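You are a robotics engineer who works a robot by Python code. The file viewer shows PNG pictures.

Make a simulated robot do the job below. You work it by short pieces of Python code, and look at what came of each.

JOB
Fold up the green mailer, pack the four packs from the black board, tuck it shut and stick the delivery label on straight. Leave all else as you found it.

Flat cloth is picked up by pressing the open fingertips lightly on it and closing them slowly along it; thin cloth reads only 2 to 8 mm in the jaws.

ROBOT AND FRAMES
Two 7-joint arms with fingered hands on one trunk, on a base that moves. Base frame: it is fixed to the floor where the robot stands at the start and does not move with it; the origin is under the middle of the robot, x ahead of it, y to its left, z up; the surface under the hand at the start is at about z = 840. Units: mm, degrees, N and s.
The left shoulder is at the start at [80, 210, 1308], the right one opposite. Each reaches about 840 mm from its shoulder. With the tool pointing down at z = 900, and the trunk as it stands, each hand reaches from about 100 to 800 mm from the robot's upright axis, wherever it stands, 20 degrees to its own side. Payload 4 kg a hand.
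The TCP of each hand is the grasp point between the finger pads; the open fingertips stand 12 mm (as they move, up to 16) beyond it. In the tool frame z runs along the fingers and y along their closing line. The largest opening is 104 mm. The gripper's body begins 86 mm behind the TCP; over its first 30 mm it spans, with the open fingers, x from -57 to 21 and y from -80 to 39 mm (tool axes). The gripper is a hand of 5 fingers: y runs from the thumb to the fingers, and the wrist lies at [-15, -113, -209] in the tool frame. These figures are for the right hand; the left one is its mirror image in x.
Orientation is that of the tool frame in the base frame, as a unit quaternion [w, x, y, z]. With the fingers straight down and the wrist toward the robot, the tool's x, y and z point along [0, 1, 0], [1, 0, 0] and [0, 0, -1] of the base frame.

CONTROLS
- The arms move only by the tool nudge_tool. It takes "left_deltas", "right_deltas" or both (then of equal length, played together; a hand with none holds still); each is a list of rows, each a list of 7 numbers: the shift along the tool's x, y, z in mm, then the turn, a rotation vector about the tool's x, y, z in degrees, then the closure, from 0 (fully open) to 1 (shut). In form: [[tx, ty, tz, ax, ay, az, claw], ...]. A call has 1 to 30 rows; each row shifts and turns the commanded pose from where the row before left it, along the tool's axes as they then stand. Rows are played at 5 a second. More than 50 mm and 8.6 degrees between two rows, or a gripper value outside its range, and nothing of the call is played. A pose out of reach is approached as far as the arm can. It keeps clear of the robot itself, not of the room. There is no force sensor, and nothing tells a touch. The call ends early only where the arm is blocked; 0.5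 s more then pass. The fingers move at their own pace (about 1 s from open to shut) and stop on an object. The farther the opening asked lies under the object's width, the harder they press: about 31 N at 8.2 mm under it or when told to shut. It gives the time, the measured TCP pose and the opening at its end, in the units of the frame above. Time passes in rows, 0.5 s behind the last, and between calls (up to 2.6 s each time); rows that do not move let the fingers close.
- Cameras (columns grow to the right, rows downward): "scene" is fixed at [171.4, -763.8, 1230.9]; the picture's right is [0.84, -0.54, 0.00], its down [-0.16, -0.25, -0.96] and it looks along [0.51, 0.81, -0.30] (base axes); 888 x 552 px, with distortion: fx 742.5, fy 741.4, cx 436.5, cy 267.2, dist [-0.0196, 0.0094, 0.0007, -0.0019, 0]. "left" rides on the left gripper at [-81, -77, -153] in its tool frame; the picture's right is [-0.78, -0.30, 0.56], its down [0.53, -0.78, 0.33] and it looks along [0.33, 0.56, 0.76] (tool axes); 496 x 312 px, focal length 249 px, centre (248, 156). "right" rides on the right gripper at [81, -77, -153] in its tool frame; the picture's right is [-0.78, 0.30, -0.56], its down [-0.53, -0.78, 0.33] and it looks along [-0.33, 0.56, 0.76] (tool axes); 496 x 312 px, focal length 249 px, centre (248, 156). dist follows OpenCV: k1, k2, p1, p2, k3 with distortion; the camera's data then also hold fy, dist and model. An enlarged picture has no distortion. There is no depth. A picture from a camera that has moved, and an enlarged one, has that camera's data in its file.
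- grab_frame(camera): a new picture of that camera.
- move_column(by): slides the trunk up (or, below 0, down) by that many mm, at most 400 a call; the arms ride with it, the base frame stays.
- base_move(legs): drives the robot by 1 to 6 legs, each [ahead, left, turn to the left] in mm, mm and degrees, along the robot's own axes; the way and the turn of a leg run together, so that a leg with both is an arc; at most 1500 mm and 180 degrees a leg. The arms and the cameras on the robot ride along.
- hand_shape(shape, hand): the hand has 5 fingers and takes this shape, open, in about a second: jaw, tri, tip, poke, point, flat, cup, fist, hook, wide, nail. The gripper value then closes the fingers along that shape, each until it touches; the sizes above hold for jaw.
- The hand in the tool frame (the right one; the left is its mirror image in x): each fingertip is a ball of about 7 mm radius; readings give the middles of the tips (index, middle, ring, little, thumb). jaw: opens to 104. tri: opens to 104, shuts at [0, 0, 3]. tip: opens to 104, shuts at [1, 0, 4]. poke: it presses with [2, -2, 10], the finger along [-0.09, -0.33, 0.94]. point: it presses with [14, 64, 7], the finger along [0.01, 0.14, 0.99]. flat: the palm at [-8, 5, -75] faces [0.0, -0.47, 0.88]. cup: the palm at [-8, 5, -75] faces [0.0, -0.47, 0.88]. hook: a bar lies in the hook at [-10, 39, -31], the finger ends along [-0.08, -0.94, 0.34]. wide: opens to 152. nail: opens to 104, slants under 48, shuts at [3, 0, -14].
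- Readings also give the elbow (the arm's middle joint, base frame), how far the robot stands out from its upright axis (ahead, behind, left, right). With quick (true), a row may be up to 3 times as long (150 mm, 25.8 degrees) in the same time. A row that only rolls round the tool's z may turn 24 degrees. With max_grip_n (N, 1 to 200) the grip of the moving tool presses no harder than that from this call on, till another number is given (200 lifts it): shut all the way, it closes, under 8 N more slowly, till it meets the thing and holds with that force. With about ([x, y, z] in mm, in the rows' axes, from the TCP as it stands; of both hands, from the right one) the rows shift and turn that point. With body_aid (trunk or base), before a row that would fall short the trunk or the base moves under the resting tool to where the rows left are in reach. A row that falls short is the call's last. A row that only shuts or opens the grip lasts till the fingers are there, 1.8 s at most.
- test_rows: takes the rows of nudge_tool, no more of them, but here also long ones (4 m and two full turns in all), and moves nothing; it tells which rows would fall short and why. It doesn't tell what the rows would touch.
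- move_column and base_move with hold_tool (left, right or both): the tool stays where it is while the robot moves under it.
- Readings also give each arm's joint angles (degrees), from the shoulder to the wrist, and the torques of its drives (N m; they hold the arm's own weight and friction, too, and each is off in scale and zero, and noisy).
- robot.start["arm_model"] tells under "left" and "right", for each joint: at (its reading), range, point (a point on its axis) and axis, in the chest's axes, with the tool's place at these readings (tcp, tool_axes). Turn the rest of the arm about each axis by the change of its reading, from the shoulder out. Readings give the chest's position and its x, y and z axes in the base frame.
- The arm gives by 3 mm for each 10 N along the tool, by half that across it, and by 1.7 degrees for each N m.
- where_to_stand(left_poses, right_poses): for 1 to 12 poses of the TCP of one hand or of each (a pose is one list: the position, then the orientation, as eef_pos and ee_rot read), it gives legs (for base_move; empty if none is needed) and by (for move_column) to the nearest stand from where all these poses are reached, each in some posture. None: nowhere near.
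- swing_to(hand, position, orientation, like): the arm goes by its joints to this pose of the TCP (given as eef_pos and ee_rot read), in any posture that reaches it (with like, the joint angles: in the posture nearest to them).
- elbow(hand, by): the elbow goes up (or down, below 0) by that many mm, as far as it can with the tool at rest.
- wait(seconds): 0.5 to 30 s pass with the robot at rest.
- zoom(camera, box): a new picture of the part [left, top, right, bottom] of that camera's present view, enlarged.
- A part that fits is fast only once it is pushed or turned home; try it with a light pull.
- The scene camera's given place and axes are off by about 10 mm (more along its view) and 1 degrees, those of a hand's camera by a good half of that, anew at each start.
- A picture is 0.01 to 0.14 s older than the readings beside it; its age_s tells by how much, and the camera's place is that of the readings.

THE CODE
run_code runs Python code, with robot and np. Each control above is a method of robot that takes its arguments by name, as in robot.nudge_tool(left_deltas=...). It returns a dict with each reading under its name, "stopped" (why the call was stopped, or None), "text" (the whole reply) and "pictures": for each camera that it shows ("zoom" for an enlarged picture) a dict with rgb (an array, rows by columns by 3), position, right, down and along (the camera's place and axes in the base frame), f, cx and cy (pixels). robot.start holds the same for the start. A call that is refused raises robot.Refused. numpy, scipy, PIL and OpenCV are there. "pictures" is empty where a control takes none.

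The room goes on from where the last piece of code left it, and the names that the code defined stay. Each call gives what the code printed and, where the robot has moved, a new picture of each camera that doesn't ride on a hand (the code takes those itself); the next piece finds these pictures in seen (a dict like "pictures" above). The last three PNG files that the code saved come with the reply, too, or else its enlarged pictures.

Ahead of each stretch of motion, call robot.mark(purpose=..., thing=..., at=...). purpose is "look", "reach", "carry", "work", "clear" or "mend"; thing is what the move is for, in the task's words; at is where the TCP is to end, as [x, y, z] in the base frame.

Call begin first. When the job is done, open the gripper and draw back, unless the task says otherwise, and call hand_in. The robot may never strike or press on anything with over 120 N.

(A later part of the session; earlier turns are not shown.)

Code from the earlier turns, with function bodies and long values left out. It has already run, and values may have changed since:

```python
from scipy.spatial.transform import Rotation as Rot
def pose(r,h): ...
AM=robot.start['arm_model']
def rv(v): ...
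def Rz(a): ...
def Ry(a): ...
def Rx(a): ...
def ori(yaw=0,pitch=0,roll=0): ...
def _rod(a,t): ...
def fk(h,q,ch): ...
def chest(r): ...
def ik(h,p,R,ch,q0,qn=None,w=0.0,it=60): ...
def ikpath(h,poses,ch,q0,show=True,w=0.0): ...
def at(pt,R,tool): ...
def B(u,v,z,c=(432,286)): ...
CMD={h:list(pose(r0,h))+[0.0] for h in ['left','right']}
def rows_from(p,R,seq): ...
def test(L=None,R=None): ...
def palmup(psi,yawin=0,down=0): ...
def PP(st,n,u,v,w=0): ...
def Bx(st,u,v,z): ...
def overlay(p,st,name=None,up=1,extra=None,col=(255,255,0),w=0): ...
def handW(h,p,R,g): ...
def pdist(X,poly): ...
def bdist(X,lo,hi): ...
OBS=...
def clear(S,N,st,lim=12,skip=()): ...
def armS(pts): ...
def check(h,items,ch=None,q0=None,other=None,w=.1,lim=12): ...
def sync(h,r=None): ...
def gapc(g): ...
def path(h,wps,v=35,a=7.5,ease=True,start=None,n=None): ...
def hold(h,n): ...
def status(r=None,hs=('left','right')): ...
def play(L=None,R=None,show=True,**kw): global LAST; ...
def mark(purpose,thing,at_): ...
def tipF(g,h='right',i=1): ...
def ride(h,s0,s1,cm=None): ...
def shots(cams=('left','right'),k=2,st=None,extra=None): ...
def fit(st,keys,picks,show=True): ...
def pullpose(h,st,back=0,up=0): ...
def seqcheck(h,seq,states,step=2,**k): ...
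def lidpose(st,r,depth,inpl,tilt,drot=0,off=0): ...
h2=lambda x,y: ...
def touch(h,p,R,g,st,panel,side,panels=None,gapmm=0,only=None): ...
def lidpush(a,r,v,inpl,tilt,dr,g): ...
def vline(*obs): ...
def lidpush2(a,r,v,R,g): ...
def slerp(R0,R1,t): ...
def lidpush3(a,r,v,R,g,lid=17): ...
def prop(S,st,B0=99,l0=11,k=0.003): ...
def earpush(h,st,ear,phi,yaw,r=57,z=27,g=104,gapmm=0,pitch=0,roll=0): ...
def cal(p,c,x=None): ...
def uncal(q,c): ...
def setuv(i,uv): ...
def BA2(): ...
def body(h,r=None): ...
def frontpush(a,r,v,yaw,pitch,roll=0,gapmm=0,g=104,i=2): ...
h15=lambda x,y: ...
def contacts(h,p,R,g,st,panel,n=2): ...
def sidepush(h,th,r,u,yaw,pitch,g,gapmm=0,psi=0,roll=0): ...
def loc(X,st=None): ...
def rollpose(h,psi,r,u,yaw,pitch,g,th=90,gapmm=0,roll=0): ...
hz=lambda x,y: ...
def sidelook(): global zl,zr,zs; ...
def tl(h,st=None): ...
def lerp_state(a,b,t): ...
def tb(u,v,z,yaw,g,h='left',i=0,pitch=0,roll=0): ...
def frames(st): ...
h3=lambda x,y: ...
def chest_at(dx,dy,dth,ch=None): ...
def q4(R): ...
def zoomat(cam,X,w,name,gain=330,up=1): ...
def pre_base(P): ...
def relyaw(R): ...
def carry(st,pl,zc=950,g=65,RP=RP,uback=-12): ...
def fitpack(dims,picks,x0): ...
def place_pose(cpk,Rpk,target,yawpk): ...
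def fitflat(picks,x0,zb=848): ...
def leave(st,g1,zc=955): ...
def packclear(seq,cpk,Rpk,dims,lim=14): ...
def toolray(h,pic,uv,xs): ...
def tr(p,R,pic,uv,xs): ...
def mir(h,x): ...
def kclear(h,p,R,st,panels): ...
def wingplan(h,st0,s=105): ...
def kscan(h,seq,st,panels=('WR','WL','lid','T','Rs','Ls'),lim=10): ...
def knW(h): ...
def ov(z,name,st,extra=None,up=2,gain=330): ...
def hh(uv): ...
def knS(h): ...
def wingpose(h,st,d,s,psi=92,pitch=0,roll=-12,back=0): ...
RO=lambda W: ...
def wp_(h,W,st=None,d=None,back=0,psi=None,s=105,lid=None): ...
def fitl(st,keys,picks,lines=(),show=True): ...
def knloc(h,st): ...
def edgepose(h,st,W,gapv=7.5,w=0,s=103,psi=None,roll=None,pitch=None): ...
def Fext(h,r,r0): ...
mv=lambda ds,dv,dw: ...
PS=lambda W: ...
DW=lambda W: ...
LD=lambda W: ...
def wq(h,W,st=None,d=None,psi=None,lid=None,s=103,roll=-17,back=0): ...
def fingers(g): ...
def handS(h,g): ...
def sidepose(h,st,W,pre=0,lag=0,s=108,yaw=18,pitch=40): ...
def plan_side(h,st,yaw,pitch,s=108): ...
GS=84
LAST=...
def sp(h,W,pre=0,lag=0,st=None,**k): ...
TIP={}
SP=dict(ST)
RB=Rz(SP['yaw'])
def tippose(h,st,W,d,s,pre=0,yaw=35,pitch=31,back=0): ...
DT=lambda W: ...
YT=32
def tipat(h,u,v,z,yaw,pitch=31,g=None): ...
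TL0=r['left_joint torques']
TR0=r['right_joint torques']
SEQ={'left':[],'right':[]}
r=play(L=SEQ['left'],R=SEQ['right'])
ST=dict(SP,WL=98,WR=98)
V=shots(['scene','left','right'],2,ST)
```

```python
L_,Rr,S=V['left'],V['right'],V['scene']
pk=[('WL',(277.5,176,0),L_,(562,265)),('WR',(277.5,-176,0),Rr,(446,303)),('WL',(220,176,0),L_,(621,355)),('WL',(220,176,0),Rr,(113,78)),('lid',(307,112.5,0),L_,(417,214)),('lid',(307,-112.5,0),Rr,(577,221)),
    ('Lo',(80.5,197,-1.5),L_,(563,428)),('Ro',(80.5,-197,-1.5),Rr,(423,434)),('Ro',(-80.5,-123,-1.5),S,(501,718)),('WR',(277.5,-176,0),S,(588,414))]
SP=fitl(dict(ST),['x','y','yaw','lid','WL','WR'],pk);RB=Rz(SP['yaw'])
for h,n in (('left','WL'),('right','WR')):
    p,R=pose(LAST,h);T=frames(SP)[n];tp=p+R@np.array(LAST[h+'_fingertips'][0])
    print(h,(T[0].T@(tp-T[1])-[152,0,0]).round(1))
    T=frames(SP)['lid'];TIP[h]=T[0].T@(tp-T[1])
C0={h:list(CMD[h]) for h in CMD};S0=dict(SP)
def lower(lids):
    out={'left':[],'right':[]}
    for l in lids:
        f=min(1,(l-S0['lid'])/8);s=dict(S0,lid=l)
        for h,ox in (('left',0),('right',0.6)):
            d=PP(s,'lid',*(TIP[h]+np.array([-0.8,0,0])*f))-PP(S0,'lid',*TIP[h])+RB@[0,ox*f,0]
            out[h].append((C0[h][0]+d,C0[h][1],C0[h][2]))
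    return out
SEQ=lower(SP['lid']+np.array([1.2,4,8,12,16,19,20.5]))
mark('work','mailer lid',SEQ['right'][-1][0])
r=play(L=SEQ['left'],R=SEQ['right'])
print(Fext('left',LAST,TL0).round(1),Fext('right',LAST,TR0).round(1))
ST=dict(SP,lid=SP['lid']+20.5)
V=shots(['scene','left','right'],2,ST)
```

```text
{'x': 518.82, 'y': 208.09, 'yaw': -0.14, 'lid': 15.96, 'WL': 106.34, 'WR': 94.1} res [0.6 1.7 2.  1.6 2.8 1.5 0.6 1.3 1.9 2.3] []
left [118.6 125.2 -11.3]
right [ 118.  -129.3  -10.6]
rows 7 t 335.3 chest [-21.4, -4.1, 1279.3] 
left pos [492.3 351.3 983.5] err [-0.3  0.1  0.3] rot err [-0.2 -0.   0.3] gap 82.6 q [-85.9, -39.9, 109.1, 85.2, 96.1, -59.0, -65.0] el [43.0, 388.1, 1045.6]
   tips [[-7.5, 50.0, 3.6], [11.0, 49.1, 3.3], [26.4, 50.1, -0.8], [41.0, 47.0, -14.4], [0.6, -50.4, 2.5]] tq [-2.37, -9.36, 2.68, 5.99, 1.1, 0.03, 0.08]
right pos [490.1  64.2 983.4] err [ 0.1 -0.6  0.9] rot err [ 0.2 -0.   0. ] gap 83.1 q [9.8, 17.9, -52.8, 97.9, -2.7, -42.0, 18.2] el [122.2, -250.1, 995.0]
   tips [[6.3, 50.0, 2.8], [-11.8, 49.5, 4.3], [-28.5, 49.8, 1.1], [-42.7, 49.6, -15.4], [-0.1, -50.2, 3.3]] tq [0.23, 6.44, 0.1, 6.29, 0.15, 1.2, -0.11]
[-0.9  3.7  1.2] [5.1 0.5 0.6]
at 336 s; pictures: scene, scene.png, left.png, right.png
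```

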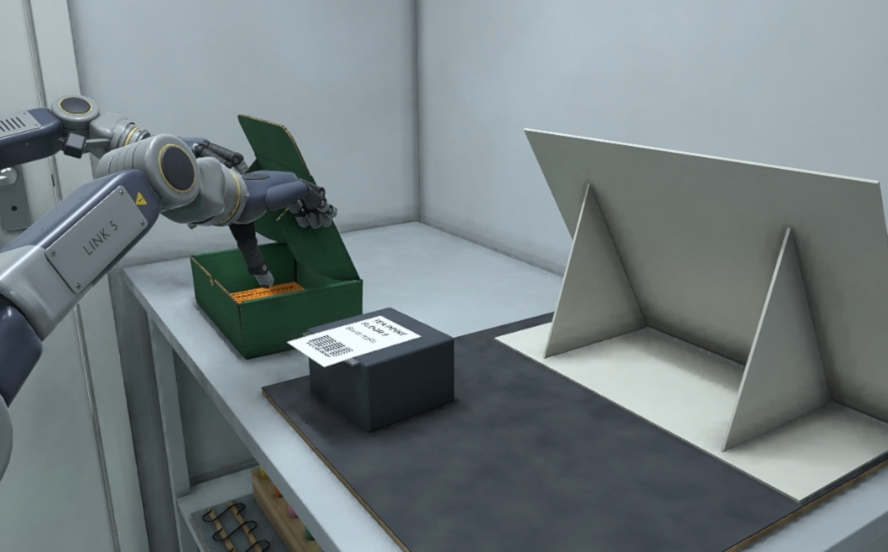

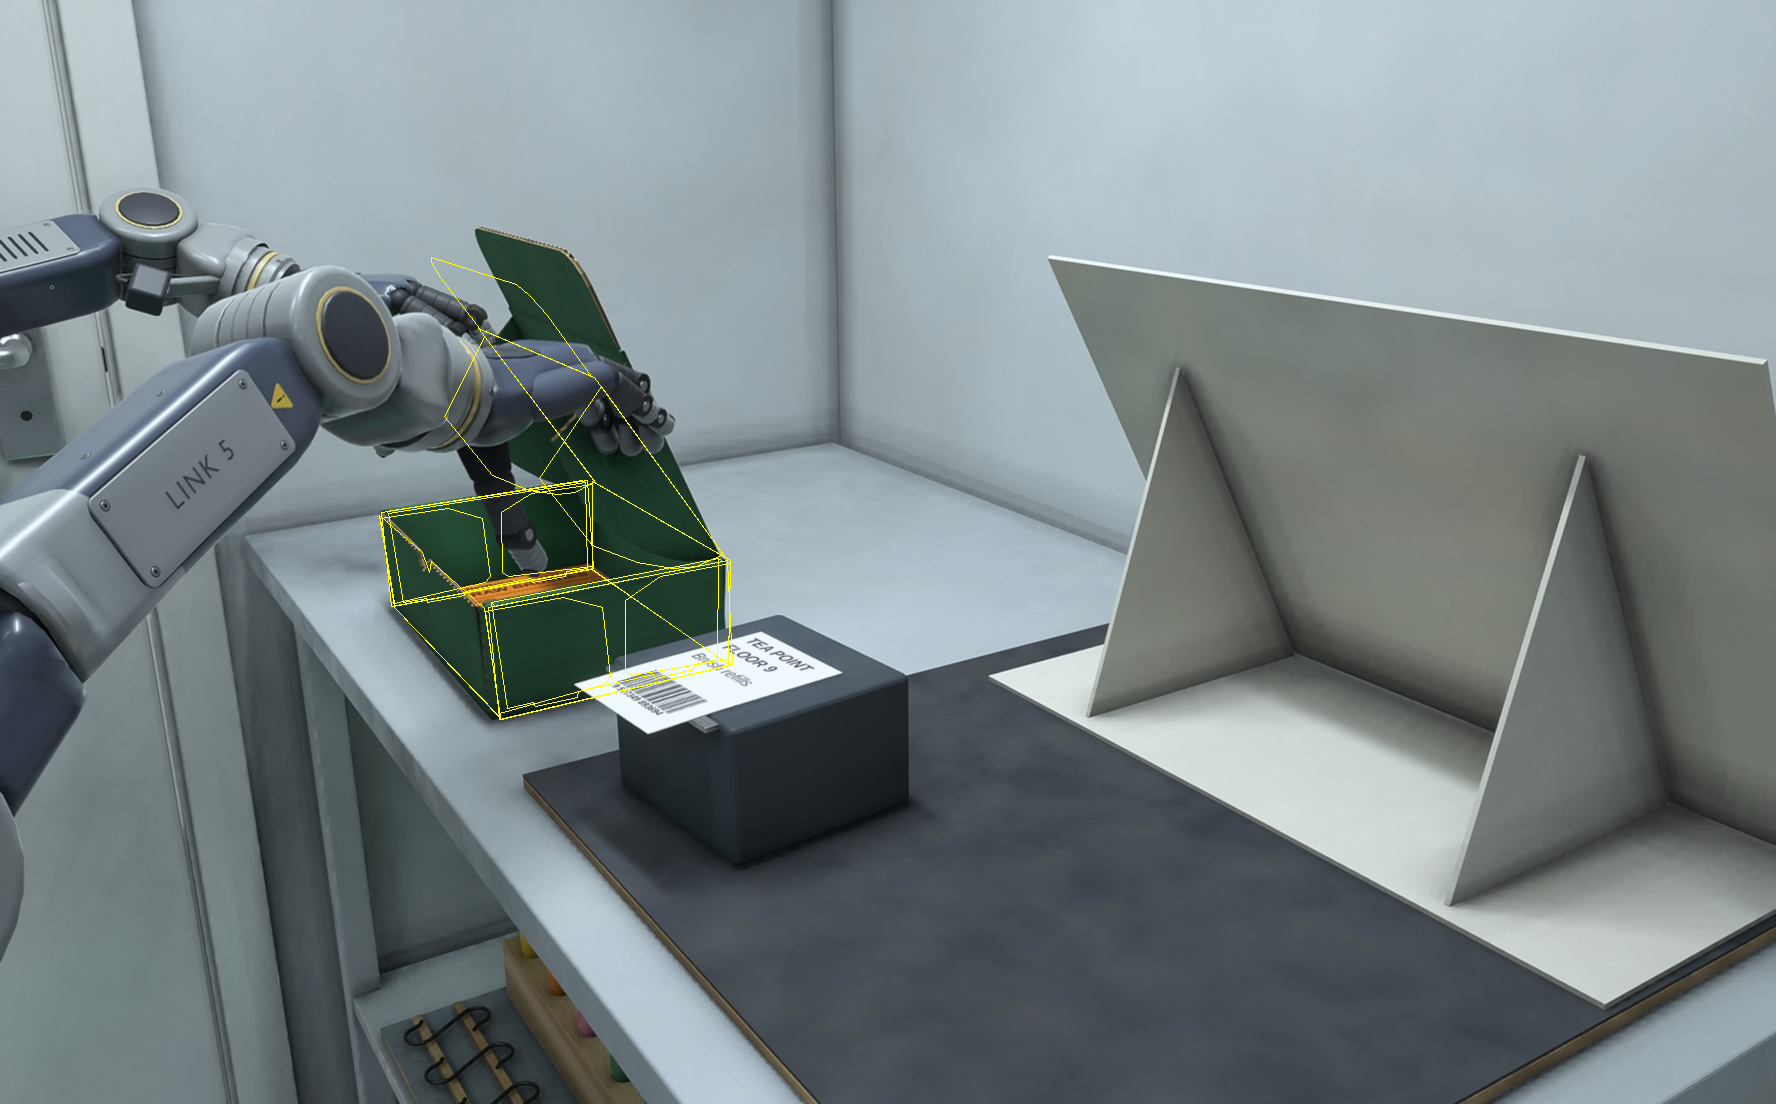

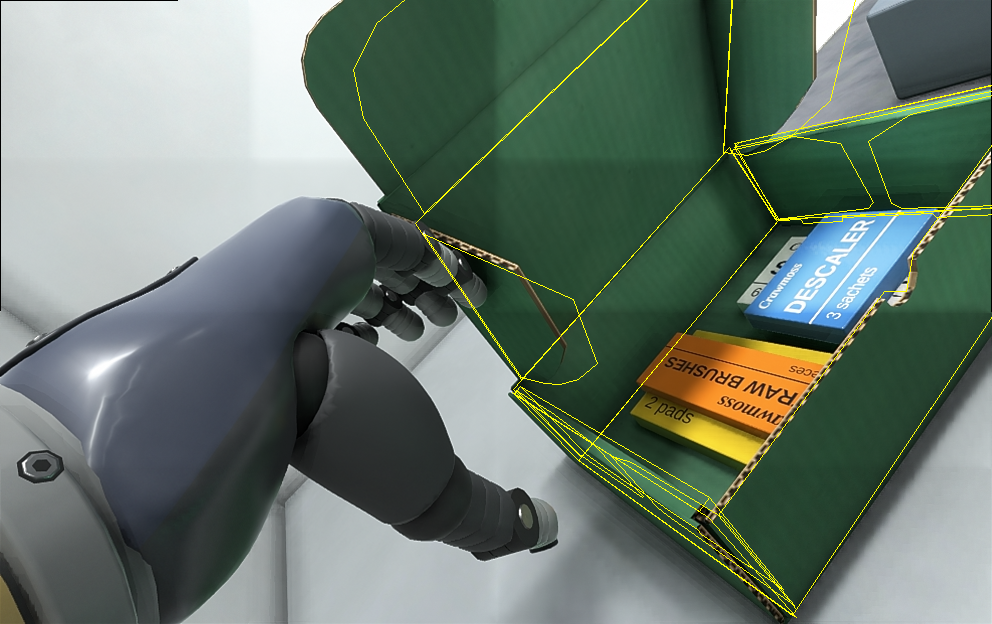

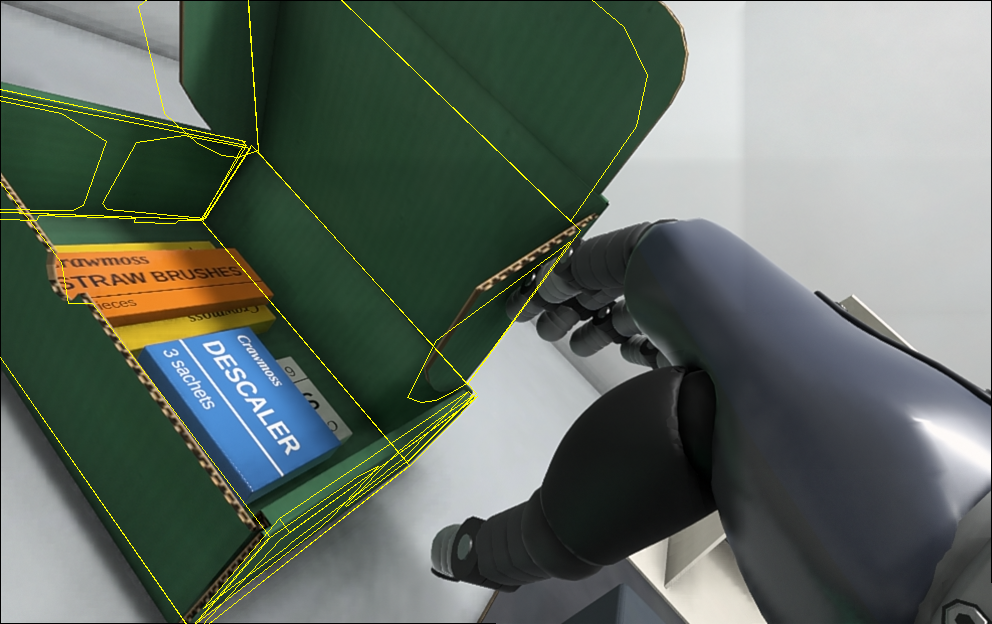

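```python
L_,Rr,S=V['left'],V['right'],V['scene']
pk=[('WL',(277.5,176,0),L_,(519,269)),('WR',(277.5,-176,0),Rr,(479,289)),('WL',(220,176,0),L_,(566,347)),('WL',(220,176,0),Rr,(181,85)),('WR',(220,-176,0),L_,(816,78)),('lid',(307,112.5,0),L_,(379,203)),('lid',(307,-112.5,0),Rr,(607,202)),
    ('Lo',(80.5,197,-1.5),L_,(511,395)),('Ro',(80.5,-197,-1.5),Rr,(472,399)),('Ro',(-80.5,-123,-1.5),S,(496,720)),('WR',(277.5,-176,0),S,(554,440)),('Lo',(-80.5,123,-1.5),L_,(795,617))]
SP=fitl(dict(ST,lid=26),['x','y','yaw','lid','WL','WR'],pk);RB=Rz(SP['yaw'])
for h,n in (('left','WL'),('right','WR')):
    p,R=pose(LAST,h);T=frames(SP)[n];tp=p+R@np.array(LAST[h+'_fingertips'][0])
    print(h,(T[0].T@(tp-T[1])-[152,0,0]).round(1))
GC=46
def cornerpose(h,st,W,d=40,s=104,psi=42,pitch=4,tau=20,tilt=None,back=0,g=None,pre=0):
    sg=1 if h=='right' else -1;n='WR' if h=='right' else 'WL';s2=dict(st,**{n:W});g=g or GC
    t=st['B']+st['lid']-90 if tilt is None else tilt
    R=Rz(st['yaw'])@Ry(-t)@ori(sg*psi,pitch,sg*tau)
    X=PP(s2,n,152+s,-sg*(112+d),-9.3-back)+Rz(st['yaw'])@np.array([0,sg*pre,0])
    return X-R@tipF(g,h,4),R,gapc(g)
def lidloc(h,p,R,g,st):
    T=frames(st)['lid'];return {k:(T[0].T@(p+R@tipF(g,h,i)-T[1])-[152,0,0]).round(0).tolist() for k,i in (('idx',0),('mid',1),('th',4))}
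for h,n in (('right','WR'),('left','WL')):
    it=[]
    for W,lid,d in [(55,19,41),(75,19,39),(93,19,37),(93,35,37),(93,54,37)]:
        s2=dict(SP,lid=lid,WL=W,WR=W);p,R,c=cornerpose(h,s2,W,d);it.append((f'{W}/{lid}',p,R,GC,s2))
        if h=='right': print(W,lid,lidloc(h,p,R,GC,s2),contacts(h,p,R,GC,s2,n,1),contacts(h,p,R,GC,s2,'lid',1),contacts(h,p,R,GC,s2,'T',1))
    o=check(h,it,w=.0001,lim=12)
```

```text
{'x': 516.87, 'y': 209.23, 'yaw': -0.85, 'lid': 25.83, 'WL': 103.34, 'WR': 94.56} res [0.4 1.9 0.9 1.  2.4 0.7 3.2 0.5 3.2 1.7 1.1 4.9] []
left [113.9 148.   -8.4]
right [ 113.6 -146.2   -7.4]
55 19 {'idx': [109.0, -99.0, -14.0], 'mid': [103.0, -111.0, -25.0], 'th': [104.0, -143.0, 28.0]} [('th_tip', [256.0, -153.0, -9.0], np.float64(0.3))] [('idx_tip', [261.0, -99.0, -14.0], np.float64(5.3))] [('idx', [320.0, -113.0, -26.0], np.float64(16.2))]
75 19 {'idx': [109.0, -87.0, -7.0], 'mid': [103.0, -99.0, -18.0], 'th': [104.0, -131.0, 35.0]} [('th_tip', [256.0, -151.0, -9.0], np.float64(0.3))] [('idx_tip', [261.0, -87.0, -7.0], np.float64(-1.8))] [('palm', [349.0, -123.0, -11.0], np.float64(5.9))]
93 19 {'idx': [109.0, -75.0, -5.0], 'mid': [103.0, -87.0, -15.0], 'th': [104.0, -119.0, 37.0]} [('th_tip', [256.0, -149.0, -9.0], np.float64(0.3))] [('idx_tip', [261.0, -75.0, -5.0], np.float64(-3.9))] [('palm', [349.0, -112.0, -9.0], np.float64(-4.4))]
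93 35 {'idx': [109.0, -75.0, -5.0], 'mid': [103.0, -87.0, -15.0], 'th': [104.0, -119.0, 37.0]} [('th_tip', [256.0, -149.0, -9.0], np.float64(0.3))] [('idx_tip', [261.0, -75.0, -5.0], np.float64(-3.9))] [('palm', [349.0, -112.0, -9.0], np.float64(-4.4))]
93 54 {'idx': [109.0, -75.0, -5.0], 'mid': [103.0, -87.0, -15.0], 'th': [104.0, -119.0, 37.0]} [('th_tip', [256.0, -149.0, -9.0], np.float64(0.3))] [('idx_tip', [261.0, -75.0, -5.0], np.float64(-3.9))] [('palm', [349.0, -112.0, -9.0], np.float64(-4.4))]
55/19    [  3  52 -48  69  48 -54   0]  el [ 273 -257 1086] wr [ 479  -61 1185] ['lid:idx_tip 5', 'WR:th_tip 0'] 
75/19    [  1  52 -48  70  46 -54   2]  el [ 272 -250 1084] wr [ 472  -49 1183] ['lid:idx_tip -2', 'WR:th_tip 0', 'T:palm 6'] 
93/19    [  0  52 -48  69  45 -54   3]  el [ 273 -242 1084] wr [ 470  -37 1183] ['lid:idx_tip -4', 'WR:th_tip 0', 'T:palm -4'] 
93/35    [  4  38 -52  83  25 -43   4]  el [ 220 -254 1037] wr [ 401  -36 1137] ['lid:idx_tip -4', 'WR:th_tip 0', 'T:palm -4'] 
93/54    [  6  21 -53  87   1 -22   0]  el [ 138 -248  995] wr [ 339  -35 1061] ['lid:idx_tip -4', 'WR:th_tip 0', 'T:palm -4'] 
55/19    [-105  -64  104   71  109  -63  -55] e39 el [ 129  462 1143] wr [ 428  474 1174] ['lid:idx_tip 5', 'WL:th_tip 0'] 
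75/19    [-105  -64  103   73  108  -62  -54] e34 el [ 129  462 1143] wr [ 428  464 1173] ['lid:idx_tip -2', 'WL:th_tip 0', 'T:palm 6'] 
93/19    [-105  -64  102   74  108  -61  -52] e33 el [ 129  462 1144] wr [ 428  454 1173] ['lid:idx_tip -4', 'WL:th_tip 0', 'T:palm -4'] 
93/35    [-101  -59  100   75  114  -55  -70]  el [ 108  455 1123] wr [ 409  458 1137] ['lid:idx_tip -4', 'WL:th_tip 0', 'T:palm -4'] 
93/54    [-89 -41 102  79 116 -56 -98]  el [  53  397 1051] wr [ 347  459 1061] ['lid:idx_tip -4', 'WL:th_tip 0', 'T:palm -4']
at 336 s; pictures: none, as the robot has not moved
```

```python
print(SP)
V=shots(['scene','left','right'],2,SP)
```

```text
{'x': 516.87, 'y': 209.23, 'yaw': -0.85, 'B': 86, 'lid': 25.83, 'BR': 90, 'BL': 90, 'WR': 94.56, 'F': 87.51, 'FR': 90, 'Ro': 90, 'Rs': 88, 'Ri': 92, 'FL': 90, 'Lo': 90, 'tilt': 0, 'Ls': 88, 'Li': 92, 'WL': 103.34}
at 336 s; pictures: scene.png, left.png, right.png
```

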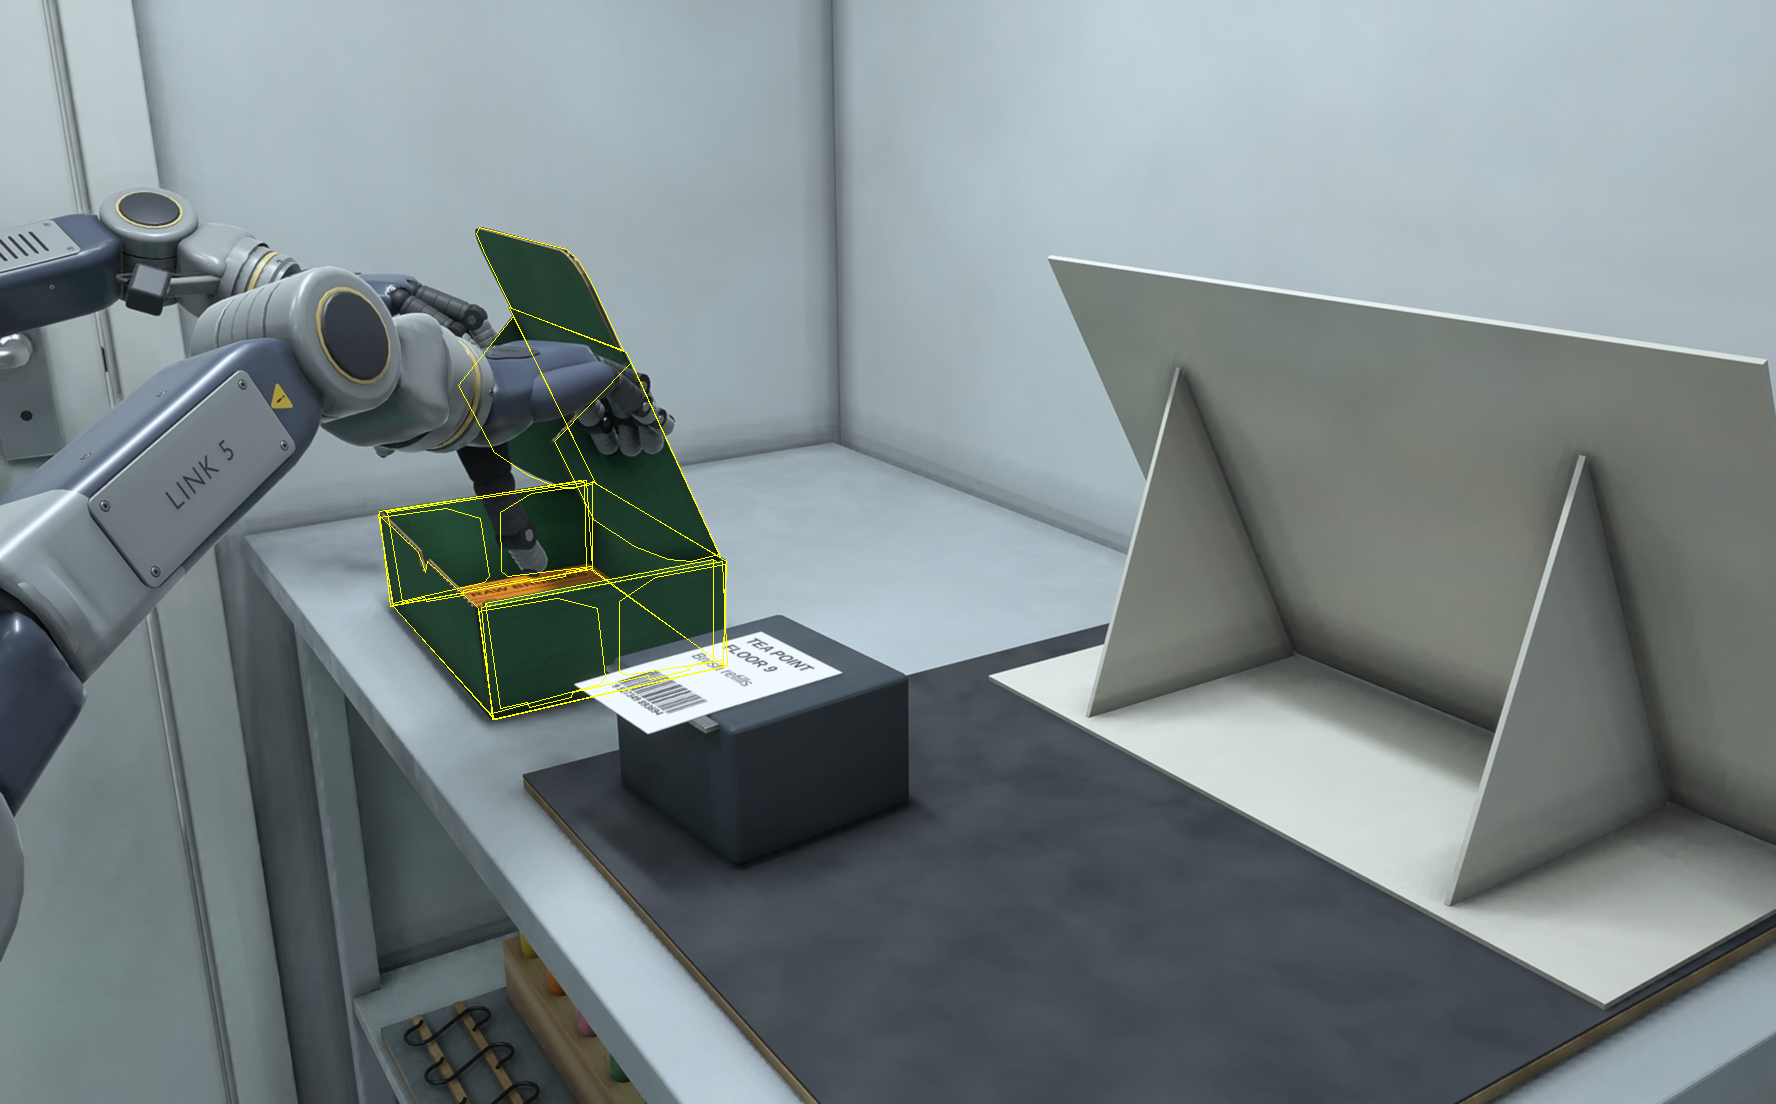

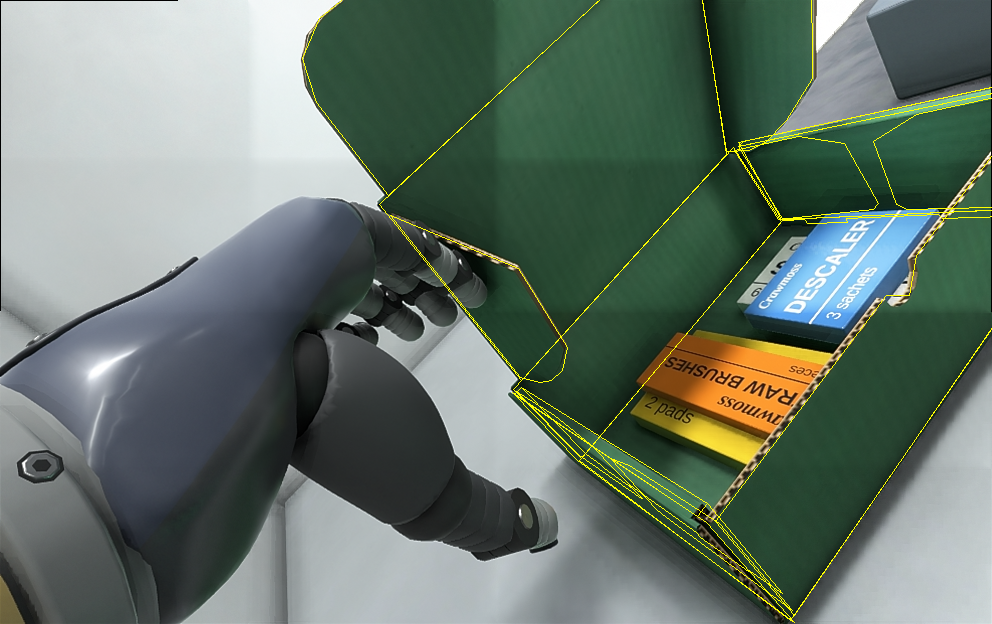

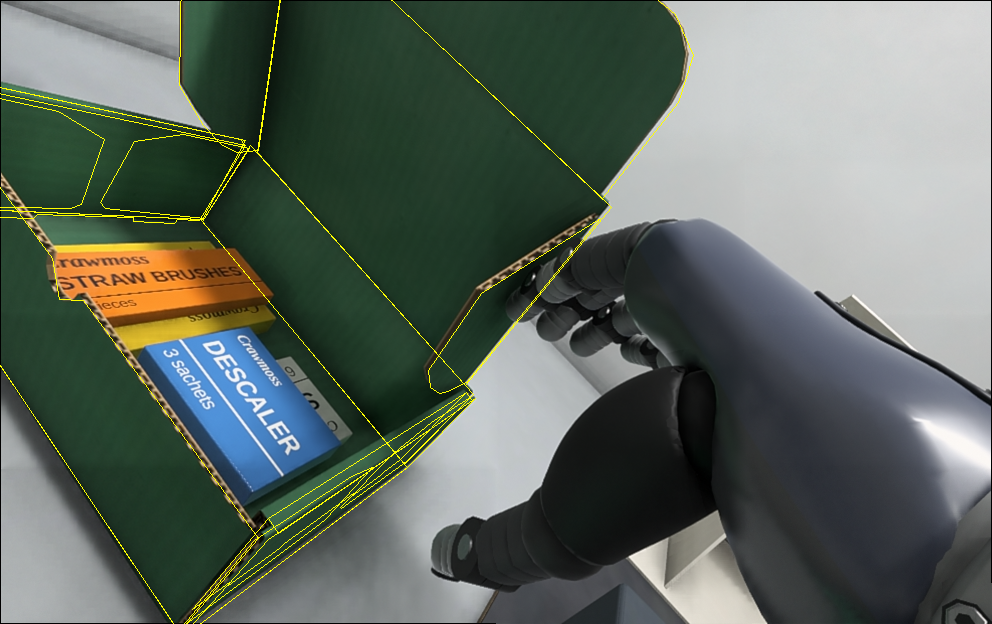

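```python
print(OBS)
print(AM['left']['rg'],AM['right']['rg'])
status()
print(LAST.keys())
```

```text
{'table': ((381, -520, 800), (980, 594, 840)), 'board': ((419, -470, 840), (960, -8, 848.5)), 'disp': ((461, -166, 840), (583, -44, 925)), 'label': ((429, -151, 920), (470, -70, 926)), 'wall': ((-1000, 604, 0), (2000, 700, 3000)), 'stand': ((745, -470, 840), (980, -44, 1115)), 'standfoot': ((714, -470, 840), (980, -44, 853)), 'handle': ((90, 545, 1000), (265, 610, 1100)), 'frame': ((305, 588, 0), (365, 610, 2000))}
[[-107.  107.]
 [ -66.  124.]
 [-147.  147.]
 [   2.  147.]
 [-164.  164.]
 [-115.  115.]
 [-172.  172.]] [[-107.  107.]
 [ -66.  124.]
 [-147.  147.]
 [   2.  147.]
 [-164.  164.]
 [-115.  115.]
 [-172.  172.]]
left pos [492.3 351.3 983.5] err [-0.3  0.1  0.3] rot err [-0.2 -0.   0.3] gap 82.6 q [-85.9, -39.9, 109.1, 85.2, 96.1, -59.0, -65.0] el [43.0, 388.1, 1045.6]
   tips [[-7.5, 50.0, 3.6], [11.0, 49.1, 3.3], [26.4, 50.1, -0.8], [41.0, 47.0, -14.4], [0.6, -50.4, 2.5]] tq [-2.37, -9.36, 2.68, 5.99, 1.1, 0.03, 0.08]
right pos [490.1  64.2 983.4] err [ 0.1 -0.6  0.9] rot err [ 0.2 -0.   0. ] gap 83.1 q [9.8, 17.9, -52.8, 97.9, -2.7, -42.0, 18.2] el [122.2, -250.1, 995.0]
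   tips [[6.3, 50.0, 2.8], [-11.8, 49.5, 4.3], [-28.5, 49.8, 1.1], [-42.7, 49.6, -15.4], [-0.1, -50.2, 3.3]] tq [0.23, 6.44, 0.1, 6.29, 0.15, 1.2, -0.11]
dict_keys(['stopped', 'text', 'clock', 'left_eef_pos', 'left_ee_rot', 'left_finger_gap', 'left_shape', 'left_fingertips', 'left_joint angles', 'left_joint torques', 'left_elbow', 'right_eef_pos', 'right_ee_rot', 'right_finger_gap', 'right_shape', 'right_fingertips', 'right_joint angles', 'right_joint torques', 'right_elbow', "left joints allow a turn about the tool's z of", "right joints allow a turn about the tool's z of", 'trunk travel left (down, up)', 'robot x, y, heading', 'stands out', 'chest position', 'chest axes', 'pictures'])
at 336 s; pictures: none, as the robot has not moved
```

```python
SG={'right':1,'left':-1}
def gori(h,nt=(0.28,-0.66,0.70),b=12,yaw=None):
    sg=SG[h];n=np.array(nt,float)*[sg,1,1];n/=np.linalg.norm(n)
    f=np.array([21*sg,170,212.]);f-=n*(f@n);f/=np.linalg.norm(f)
    N=np.array([0,sg,0.]);F=np.array([np.cos(np.radians(b)),0,-np.sin(np.radians(b))])
    return Rz(SP['yaw'] if yaw is None else yaw)@np.c_[N,F,np.cross(N,F)]@np.c_[n,f,np.cross(n,f)].T
def wingc(h,X,st):
    n='WR' if h=='right' else 'WL';T=frames(st)[n];x=T[0].T@(X-T[1]);return np.array([x[0]-152,abs(x[1])-112,x[2]]).round(1)
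def tipW(h,r=None,i=0):
    r=r or LAST;p,R=pose(r,h);return p+R@np.array(r[h+'_fingertips'][i])
for h in SG: print(h,tipW(h).round(1),loc(tipW(h)).round(1),wingc(h,tipW(h),SP), 'cmd',loc(CMD[h][0]+CMD[h][1]@tipF(84,h,0)).round(1))
def rollseq(h,R1,g1,n=14,dout=0,rb=7.3):
    p0,R0,c0=CMD[h];g0=104*(1-c0);C=p0+R0@tipF(g0,h,0);N=RB@np.array([0,SG[h],0.])
    w=Rot.from_matrix(R1@R0.T).as_rotvec();wg=np.ones(n);wg[0]=wg[-1]=.35;wg[1]=wg[-2]=.75;T=np.cumsum(wg)/wg.sum()
    out=[]
    for t in T:
        R=Rot.from_rotvec(w*t).as_matrix()@R0;g=g0+(g1-g0)*t
        c=C-np.cross(w*t,N*rb)-N*dout*t
        out.append((c-R@tipF(g,h,0),R,gapc(g)))
    return out
SQ={}
for h in SG:
    R1=gori(h);print(h,'angle',np.degrees(Rot.from_matrix(R1@CMD[h][1].T).magnitude()))
    SQ[h]=rollseq(h,R1,98,n=16)
    e=SQ[h][-1];print('end tip',wingc(h,e[0]+e[1]@tipF(98,h,0),SP))
    seqcheck(h,SQ[h],SP,step=3,w=.0001,lim=14)
r=robot.test_rows(left_deltas=rows_from(*CMD['left'][:2],SQ['left']),right_deltas=rows_from(*CMD['right'][:2],SQ['right']));print(r['text'][:900])
```

```text
right [ 524.8   92.4 1006.8] [   9.6 -116.7  165.3] [113.6  34.2  -7.4] cmd [   9.3 -116.5  163.3]
left [ 525.9  321.  1006.3] [  7.4 111.9 164.8] [113.9  36.   -8.4] cmd [  7.6 113.3 163.9]
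right angle 86.03070703240328
end tip [105.5  43.9  -8.1]
0        [  9  18 -52  97  -4 -41  20]  el [ 121 -249  990] wr [ 320  -53 1100] ['WR:idx_tip -1'] 
3        [  2  12 -46  96 -16 -36  42]  el [  95 -237  984] wr [ 303  -42 1079] ['WR:idx_tip -1'] 
6        [ -6  10 -41  94 -33 -36  73]  el [  82 -229  981] wr [ 285  -22 1061] ['WR:idx_tip -1'] 
9        [-14  10 -39  92 -47 -41 104]  el [  85 -223  982] wr [ 270    3 1051] ['WR:idx_tip -1'] 
12       [-21  13 -38  88 -53 -50 129]  el [  99 -214  984] wr [ 259   33 1048] ['WR:idx_tip -1'] 
15       [-26  16 -37  86 -54 -57 144]  el [ 112 -203  987] wr [ 255   54 1052] ['WR:idx_tip -1'] 
left angle 86.08229818380885
end tip [106.8  44.2 -11.8]
0        [-86 -40 109  84  96 -59 -64]  el [  44  388 1045] wr [ 326  474 1101] ['WL:idx_tip 1', 'handle:fore 35'] 
3        [-82 -34 107  86  95 -56 -52]  el [  30  363 1028] wr [ 309  464 1080] ['WL:idx_tip 2'] 
6        [-75 -28 104  90  92 -53 -36]  el [  17  329 1011] wr [ 290  445 1062] ['WL:idx_tip 2'] 
9        [-65 -20  98  94  84 -52 -19]  el [ 10 287 996] wr [ 274  419 1051] ['WL:idx_tip 2'] 
12       [-48 -10  86 100  73 -53  -1]  el [ 17 230 984] wr [ 263  390 1049] ['WL:idx_tip 3'] 
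15       [-35 -12  70 103  69 -47  16]  el [  0 230 987] wr [ 258  369 1053] ['WL:idx_tip 3'] 
every row is in reach
left fingertips at the last pose, as now bent (base frame): [[514.0, 316.0, 996.0], [511.0, 322.0, 980.0], [506.0, 330.0, 967.0], [492.0, 342.0, 958.0], [438.0, 255.0, 990.0]]
right fingertips at the last pose, as now bent (base frame): [[512.0, 98.0, 995.0], [509.0, 93.0, 979.0], [504.0, 85.0, 965.0], [490.0, 70.0, 956.0], [437.0, 161.0, 989.0]]
at 336 s; pictures: scene
```

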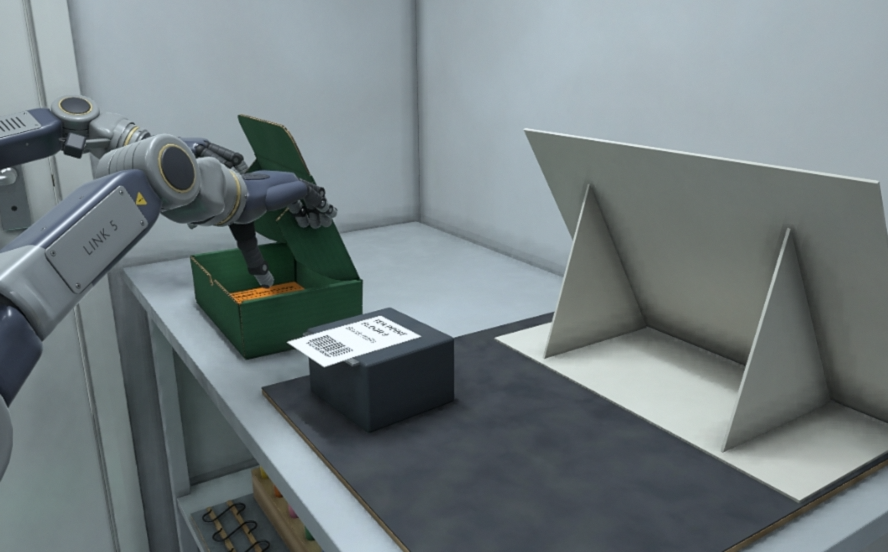

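```python
SQ={'left':rollseq('left',gori('left'),98,n=18,dout=4.5),'right':rollseq('right',gori('right'),98,n=18,dout=0.3)}
mark('work','lid wings of the green mailer: roll the finger pads onto them',SQ['right'][-1][0])
r=play(L=SQ['left'],R=SQ['right'])
for h in SG: print(h,loc(tipW(h)).round(1),wingc(h,tipW(h),SP),loc(tipW(h,i=1)).round(1))
V=shots(['scene','left','right'],2,SP)
```

```text
rows 18 t 340.1 chest [-21.3, -3.5, 1280.1] 
left pos [474.2 294.2 992. ] err [-0.2 -0.7  0.4] rot err [-0.1 -0.2  0.3] gap 95.2 q [-33.4, -11.7, 68.7, 103.3, 69.3, -47.5, 15.3] el [1.0, 226.7, 988.1]
   tips [[-5.6, 54.3, 3.9], [10.7, 56.4, 3.6], [28.2, 56.0, 0.0], [43.1, 53.3, -17.0], [0.2, -57.2, 1.7]] tq [-1.2, -0.86, 0.43, 7.53, 0.83, 0.3, -0.1]
right pos [471.9 125.1 990.5] err [-1.7 -0.7 -0.4] rot err [-0.1 -0.   0. ] gap 97.1 q [-24.8, 15.4, -38.1, 86.7, -54.2, -57.1, 143.8] el [110.0, -204.8, 985.2]
   tips [[6.1, 55.4, 4.6], [-11.7, 56.4, 4.0], [-26.8, 56.1, 0.3], [-41.8, 50.7, -15.9], [0.3, -56.1, 3.1]] tq [-0.11, 8.02, -0.19, 5.97, -1.03, 0.6, -0.14]
right [   2.2 -116.3  153.6] [105.4  45.5  -8. ] [  -1.5 -122.4  137.3]
left [  0.4 116.1 154.9] [107.3  44.9 -14.8] [ -1.9 122.2 139.8]
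at 340 s; pictures: scene, scene.png, left.png, right.png
```

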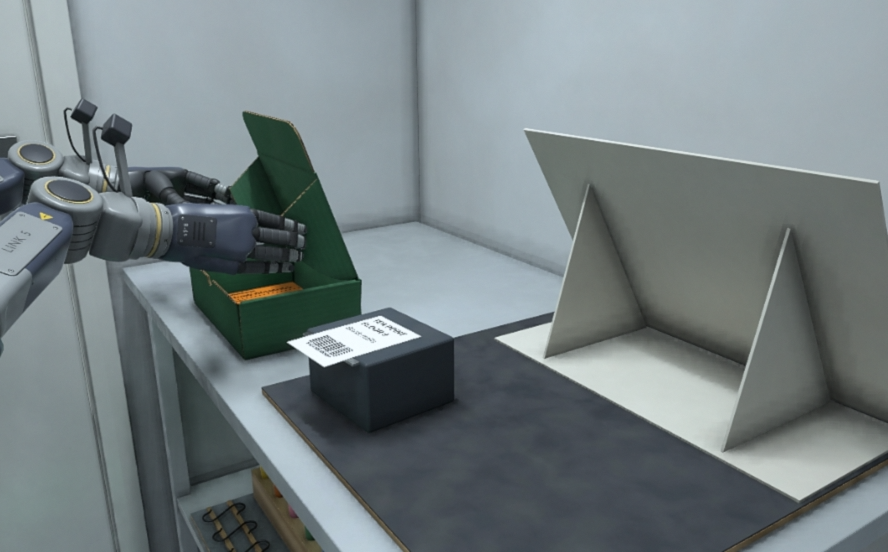

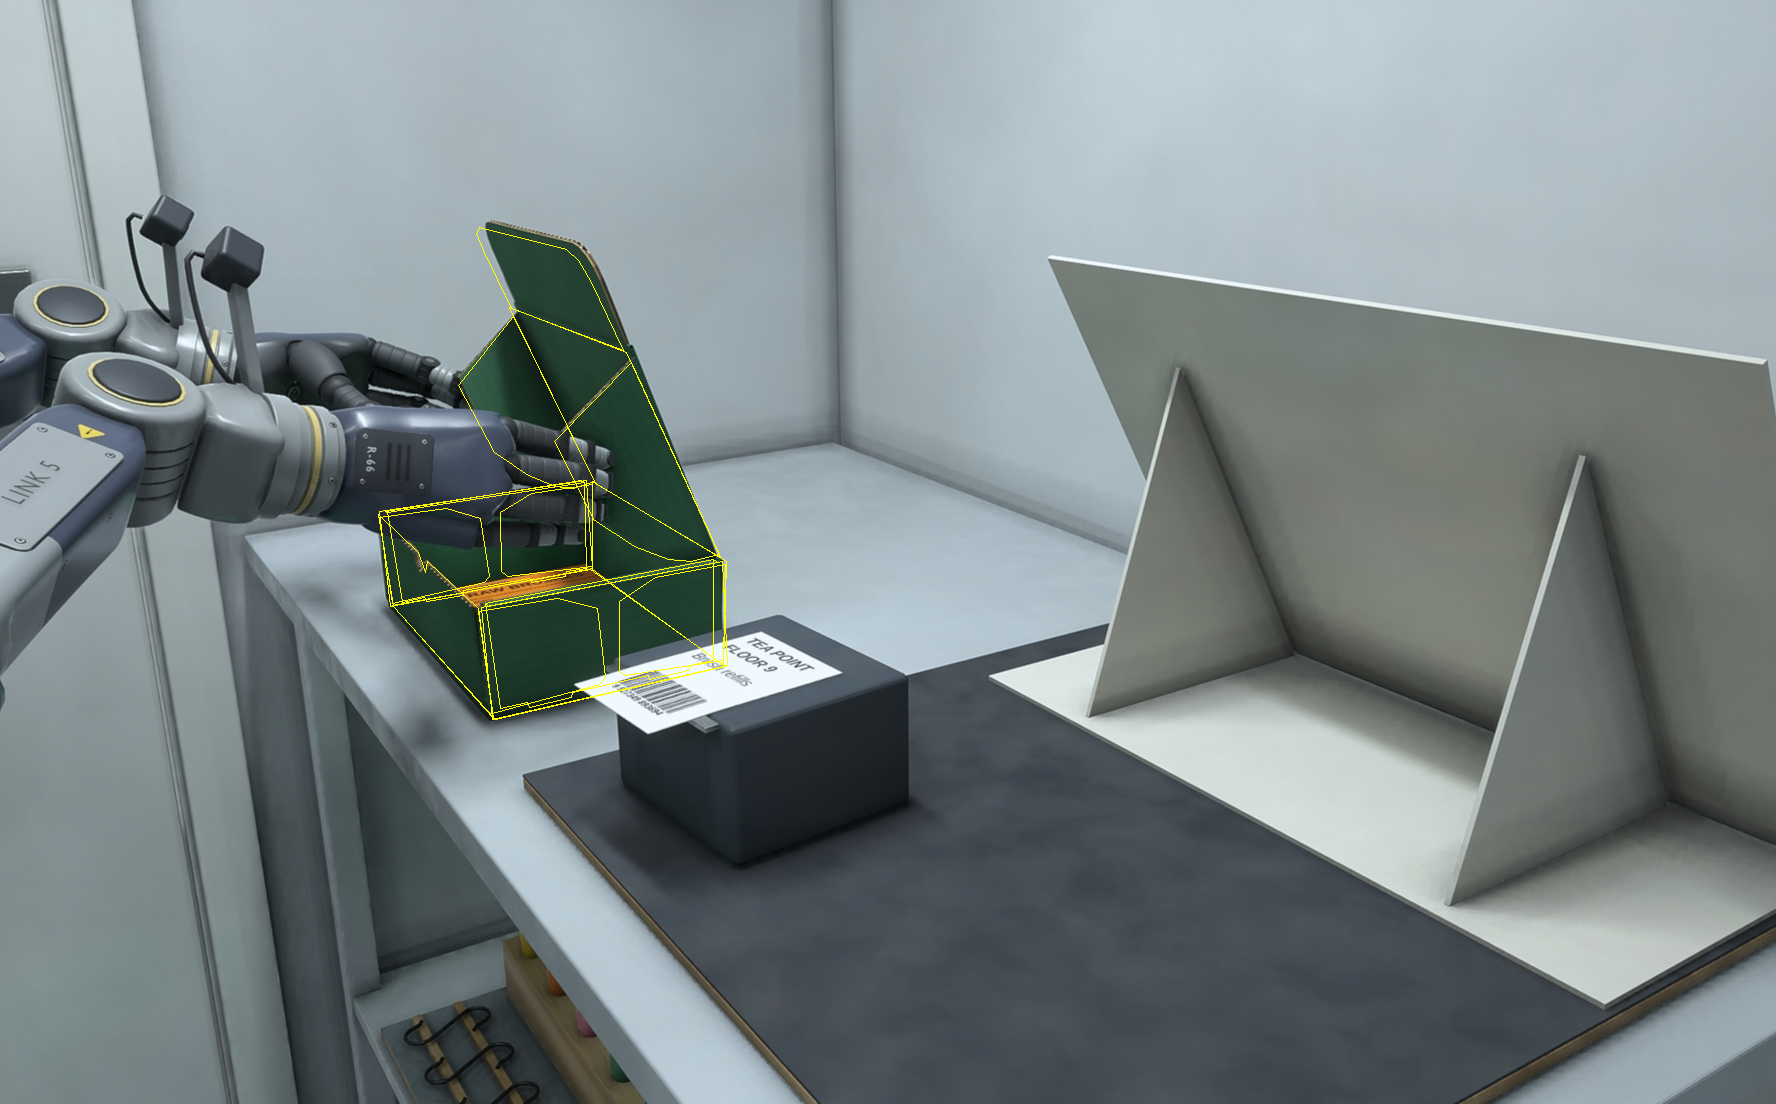

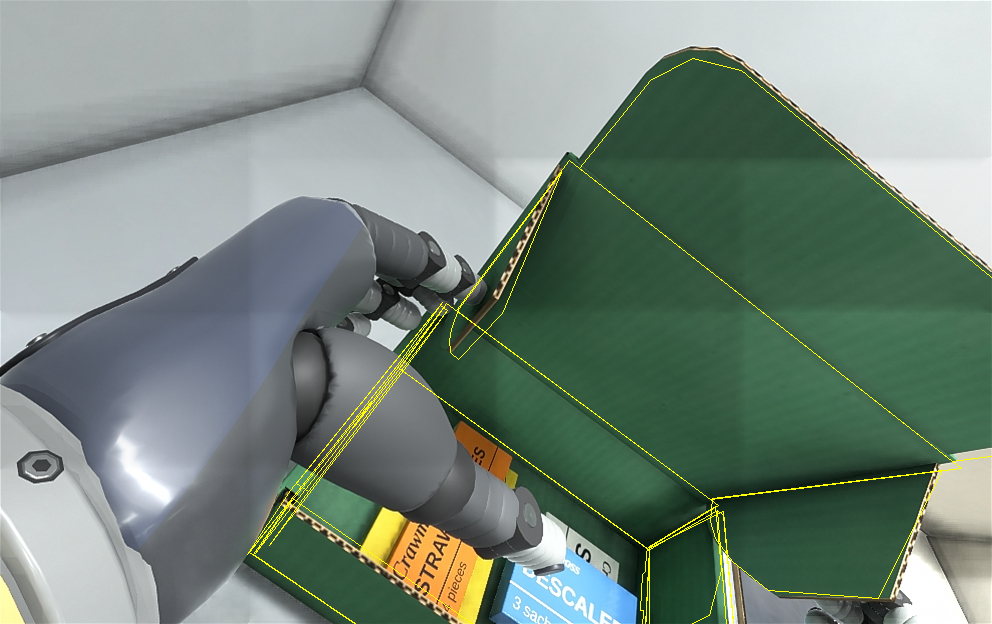

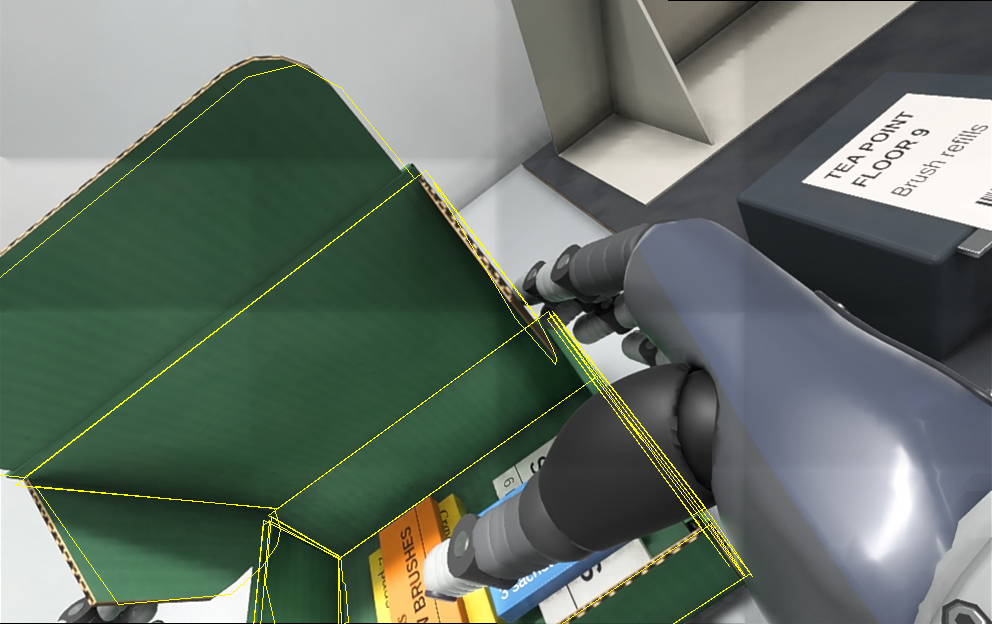

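```python
L_,R_,S_=V['left'],V['right'],V['scene']
picks=[('lid',(307,112.5),L_,(570,153)),('WL',(277.5,176),L_,(498,297)),('WR',(277.5,-176),L_,(898,599)),('WR',(299.5,-112),L_,(937,465)),
('lid',(307,-112.5),R_,(411,164)),('WR',(277.5,-176),R_,(520,304)),('WL',(277.5,176),R_,(92,604)),('WL',(299.5,112),R_,(27,481)),('lid',(307,-112.5),S_,(631,346))]
S1=fitl(SP,['lid','WL','WR','B'],picks)
S1=fitl(SP,['lid','WL','WR'],picks)
for h in SG: print(h,wingc(h,tipW(h),S1))
def hinge(st): return PP(st,'lid',152,0,0)
print(loc(hinge(S1)))
def pullseq(h,st,dth,n=14,squeeze=2,rot=0.,sink=2):
    p0,R0,c0=CMD[h];g=104*(1-c0);C=p0+R0@tipF(g,h,0);H=hinge(st);ax=RB@[0,1.,0];N=RB@np.array([0,SG[h],0.])
    wg=np.ones(n);wg[0]=wg[-1]=.35;wg[1]=wg[-2]=.75;T=np.cumsum(wg)/wg.sum();out=[]
    for t in T:
        Q=Rot.from_rotvec(-ax*np.radians(dth*t)).as_matrix();R=Rot.from_rotvec(-ax*np.radians(rot*t)).as_matrix()@R0
        c=H+Q@(C-H)+N*squeeze*min(1,t*2)-np.array([0,0,sink])*min(1,t*3)
        out.append((c-R@tipF(g,h,0),R,c0))
    return out
for h in SG:
    SQ[h]=pullseq(h,S1,28,rot=6);print(loc(SQ[h][-1][0]+SQ[h][-1][1]@tipF(98,h,0)))
    seqcheck(h,SQ[h],[dict(S1,lid=S1['lid']+28*(i+1)/14) for i in range(14)],step=4,w=.0001,lim=14)
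r=robot.test_rows(left_deltas=rows_from(*CMD['left'][:2],SQ['left']),right_deltas=rows_from(*CMD['right'][:2],SQ['right']));print(r['text'][:500])
```

```text
{'lid': 18.21, 'WL': 97.59, 'WR': 89.91, 'B': 90.3} res [2.1 1.  0.8 5.3 4.1 1.6 3.5 5.  1.7] []
{'lid': 23.95, 'WL': 95.08, 'WR': 87.34} res [2.  2.1 1.6 3.7 4.8 2.1 5.  8.5 2.3] []
right [103.9  49.5  -2. ]
left [105.7  50.1  -8.5]
[ 8.40922226e+01 -3.85308760e-14  7.28221757e+01]
[ -25.19611193 -114.84285111  104.97207403]
0        [-25  16 -38  86 -54 -57 144]  el [ 112 -204  987] wr [ 253   54 1050] ['WR:idx_tip -6'] 
4        [-26  13 -39  84 -61 -56 150]  el [ 101 -208  985] wr [ 241   55 1026] ['WR:idx_tip -7'] 
8        [-26  12 -40  81 -67 -55 157]  el [  93 -211  983] wr [ 230   56 1002] ['Ro:ring_tip 11', 'Rs:ring_tip 10', 'Ri:ring_tip 13', 'WR:idx_tip -7'] 
12       [-26  11 -41  77 -73 -54 164]  el [  88 -213  983] wr [222  56 977] ['FR:ring_tip 1', 'Ro:ring_tip -4', 'Rs:ring_tip -3', 'Ri:ring_tip 2', 'WR:idx_tip -7'] 
13       [-26  11 -41  77 -74 -54 164]  el [  88 -213  983] wr [221  56 975] ['FR:ring_tip 0', 'Ro:ring_tip -4', 'Rs:ring_tip -3', 'Ri:ring_tip 2', 'WR:idx_tip -7'] 
[-26.99186452 115.76797725 104.74838356]
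0        [-33 -11  69 103  69 -49  14]  el [  4 223 987] wr [ 256  374 1051] ['WL:idx_tip 1'] 
4        [-28 -16  61 100  79 -42   7]  el [-21 233 994] wr [ 244  373 1027] ['WL:idx_tip 0'] 
8        [-23 -18  55  97  88 -40  -4]  el [-34 232 998] wr [ 233  372 1002] ['Lo:ring_tip 11', 'Ls:ring_tip 10', 'Li:ring_tip 13', 'WL:idx_tip -0'] 
12       [-19 -18  51  93  96 -40 -14]  el [-37 226 999] wr [225 372 977] ['FL:ring_tip 2', 'Lo:ring_tip -3', 'Ls:ring_tip -2', 'Li:ring_tip 3', 'WL:idx_tip -0'] 
13       [-18 -18  50  93  97 -41 -15]  el [-36 223 998] wr [224 372 975] ['FL:ring_tip 1', 'Lo:ring_tip -3', 'Ls:ring_tip -2', 'Li:ring_tip 3', 'WL:idx_tip -0'] 
every row is in reach
left fingertips at the last pose, as now bent (base frame): [[488.0, 320.0, 945.0], [490.0, 329.0, 930.0], [485.0, 337.0, 915.0], [470.0, 351.0, 905.0], [404.0, 254.0, 931.0]]
right fingertips at the last pose, as now bent (base frame): [[489.0, 93.0, 946.0], [487.0, 90.0, 930.0], [482.0, 83.0, 916.0], [466.0, 71.0, 906.0], [405.0, 167.0, 930.0]]
at 340 s; pictures: scene
```

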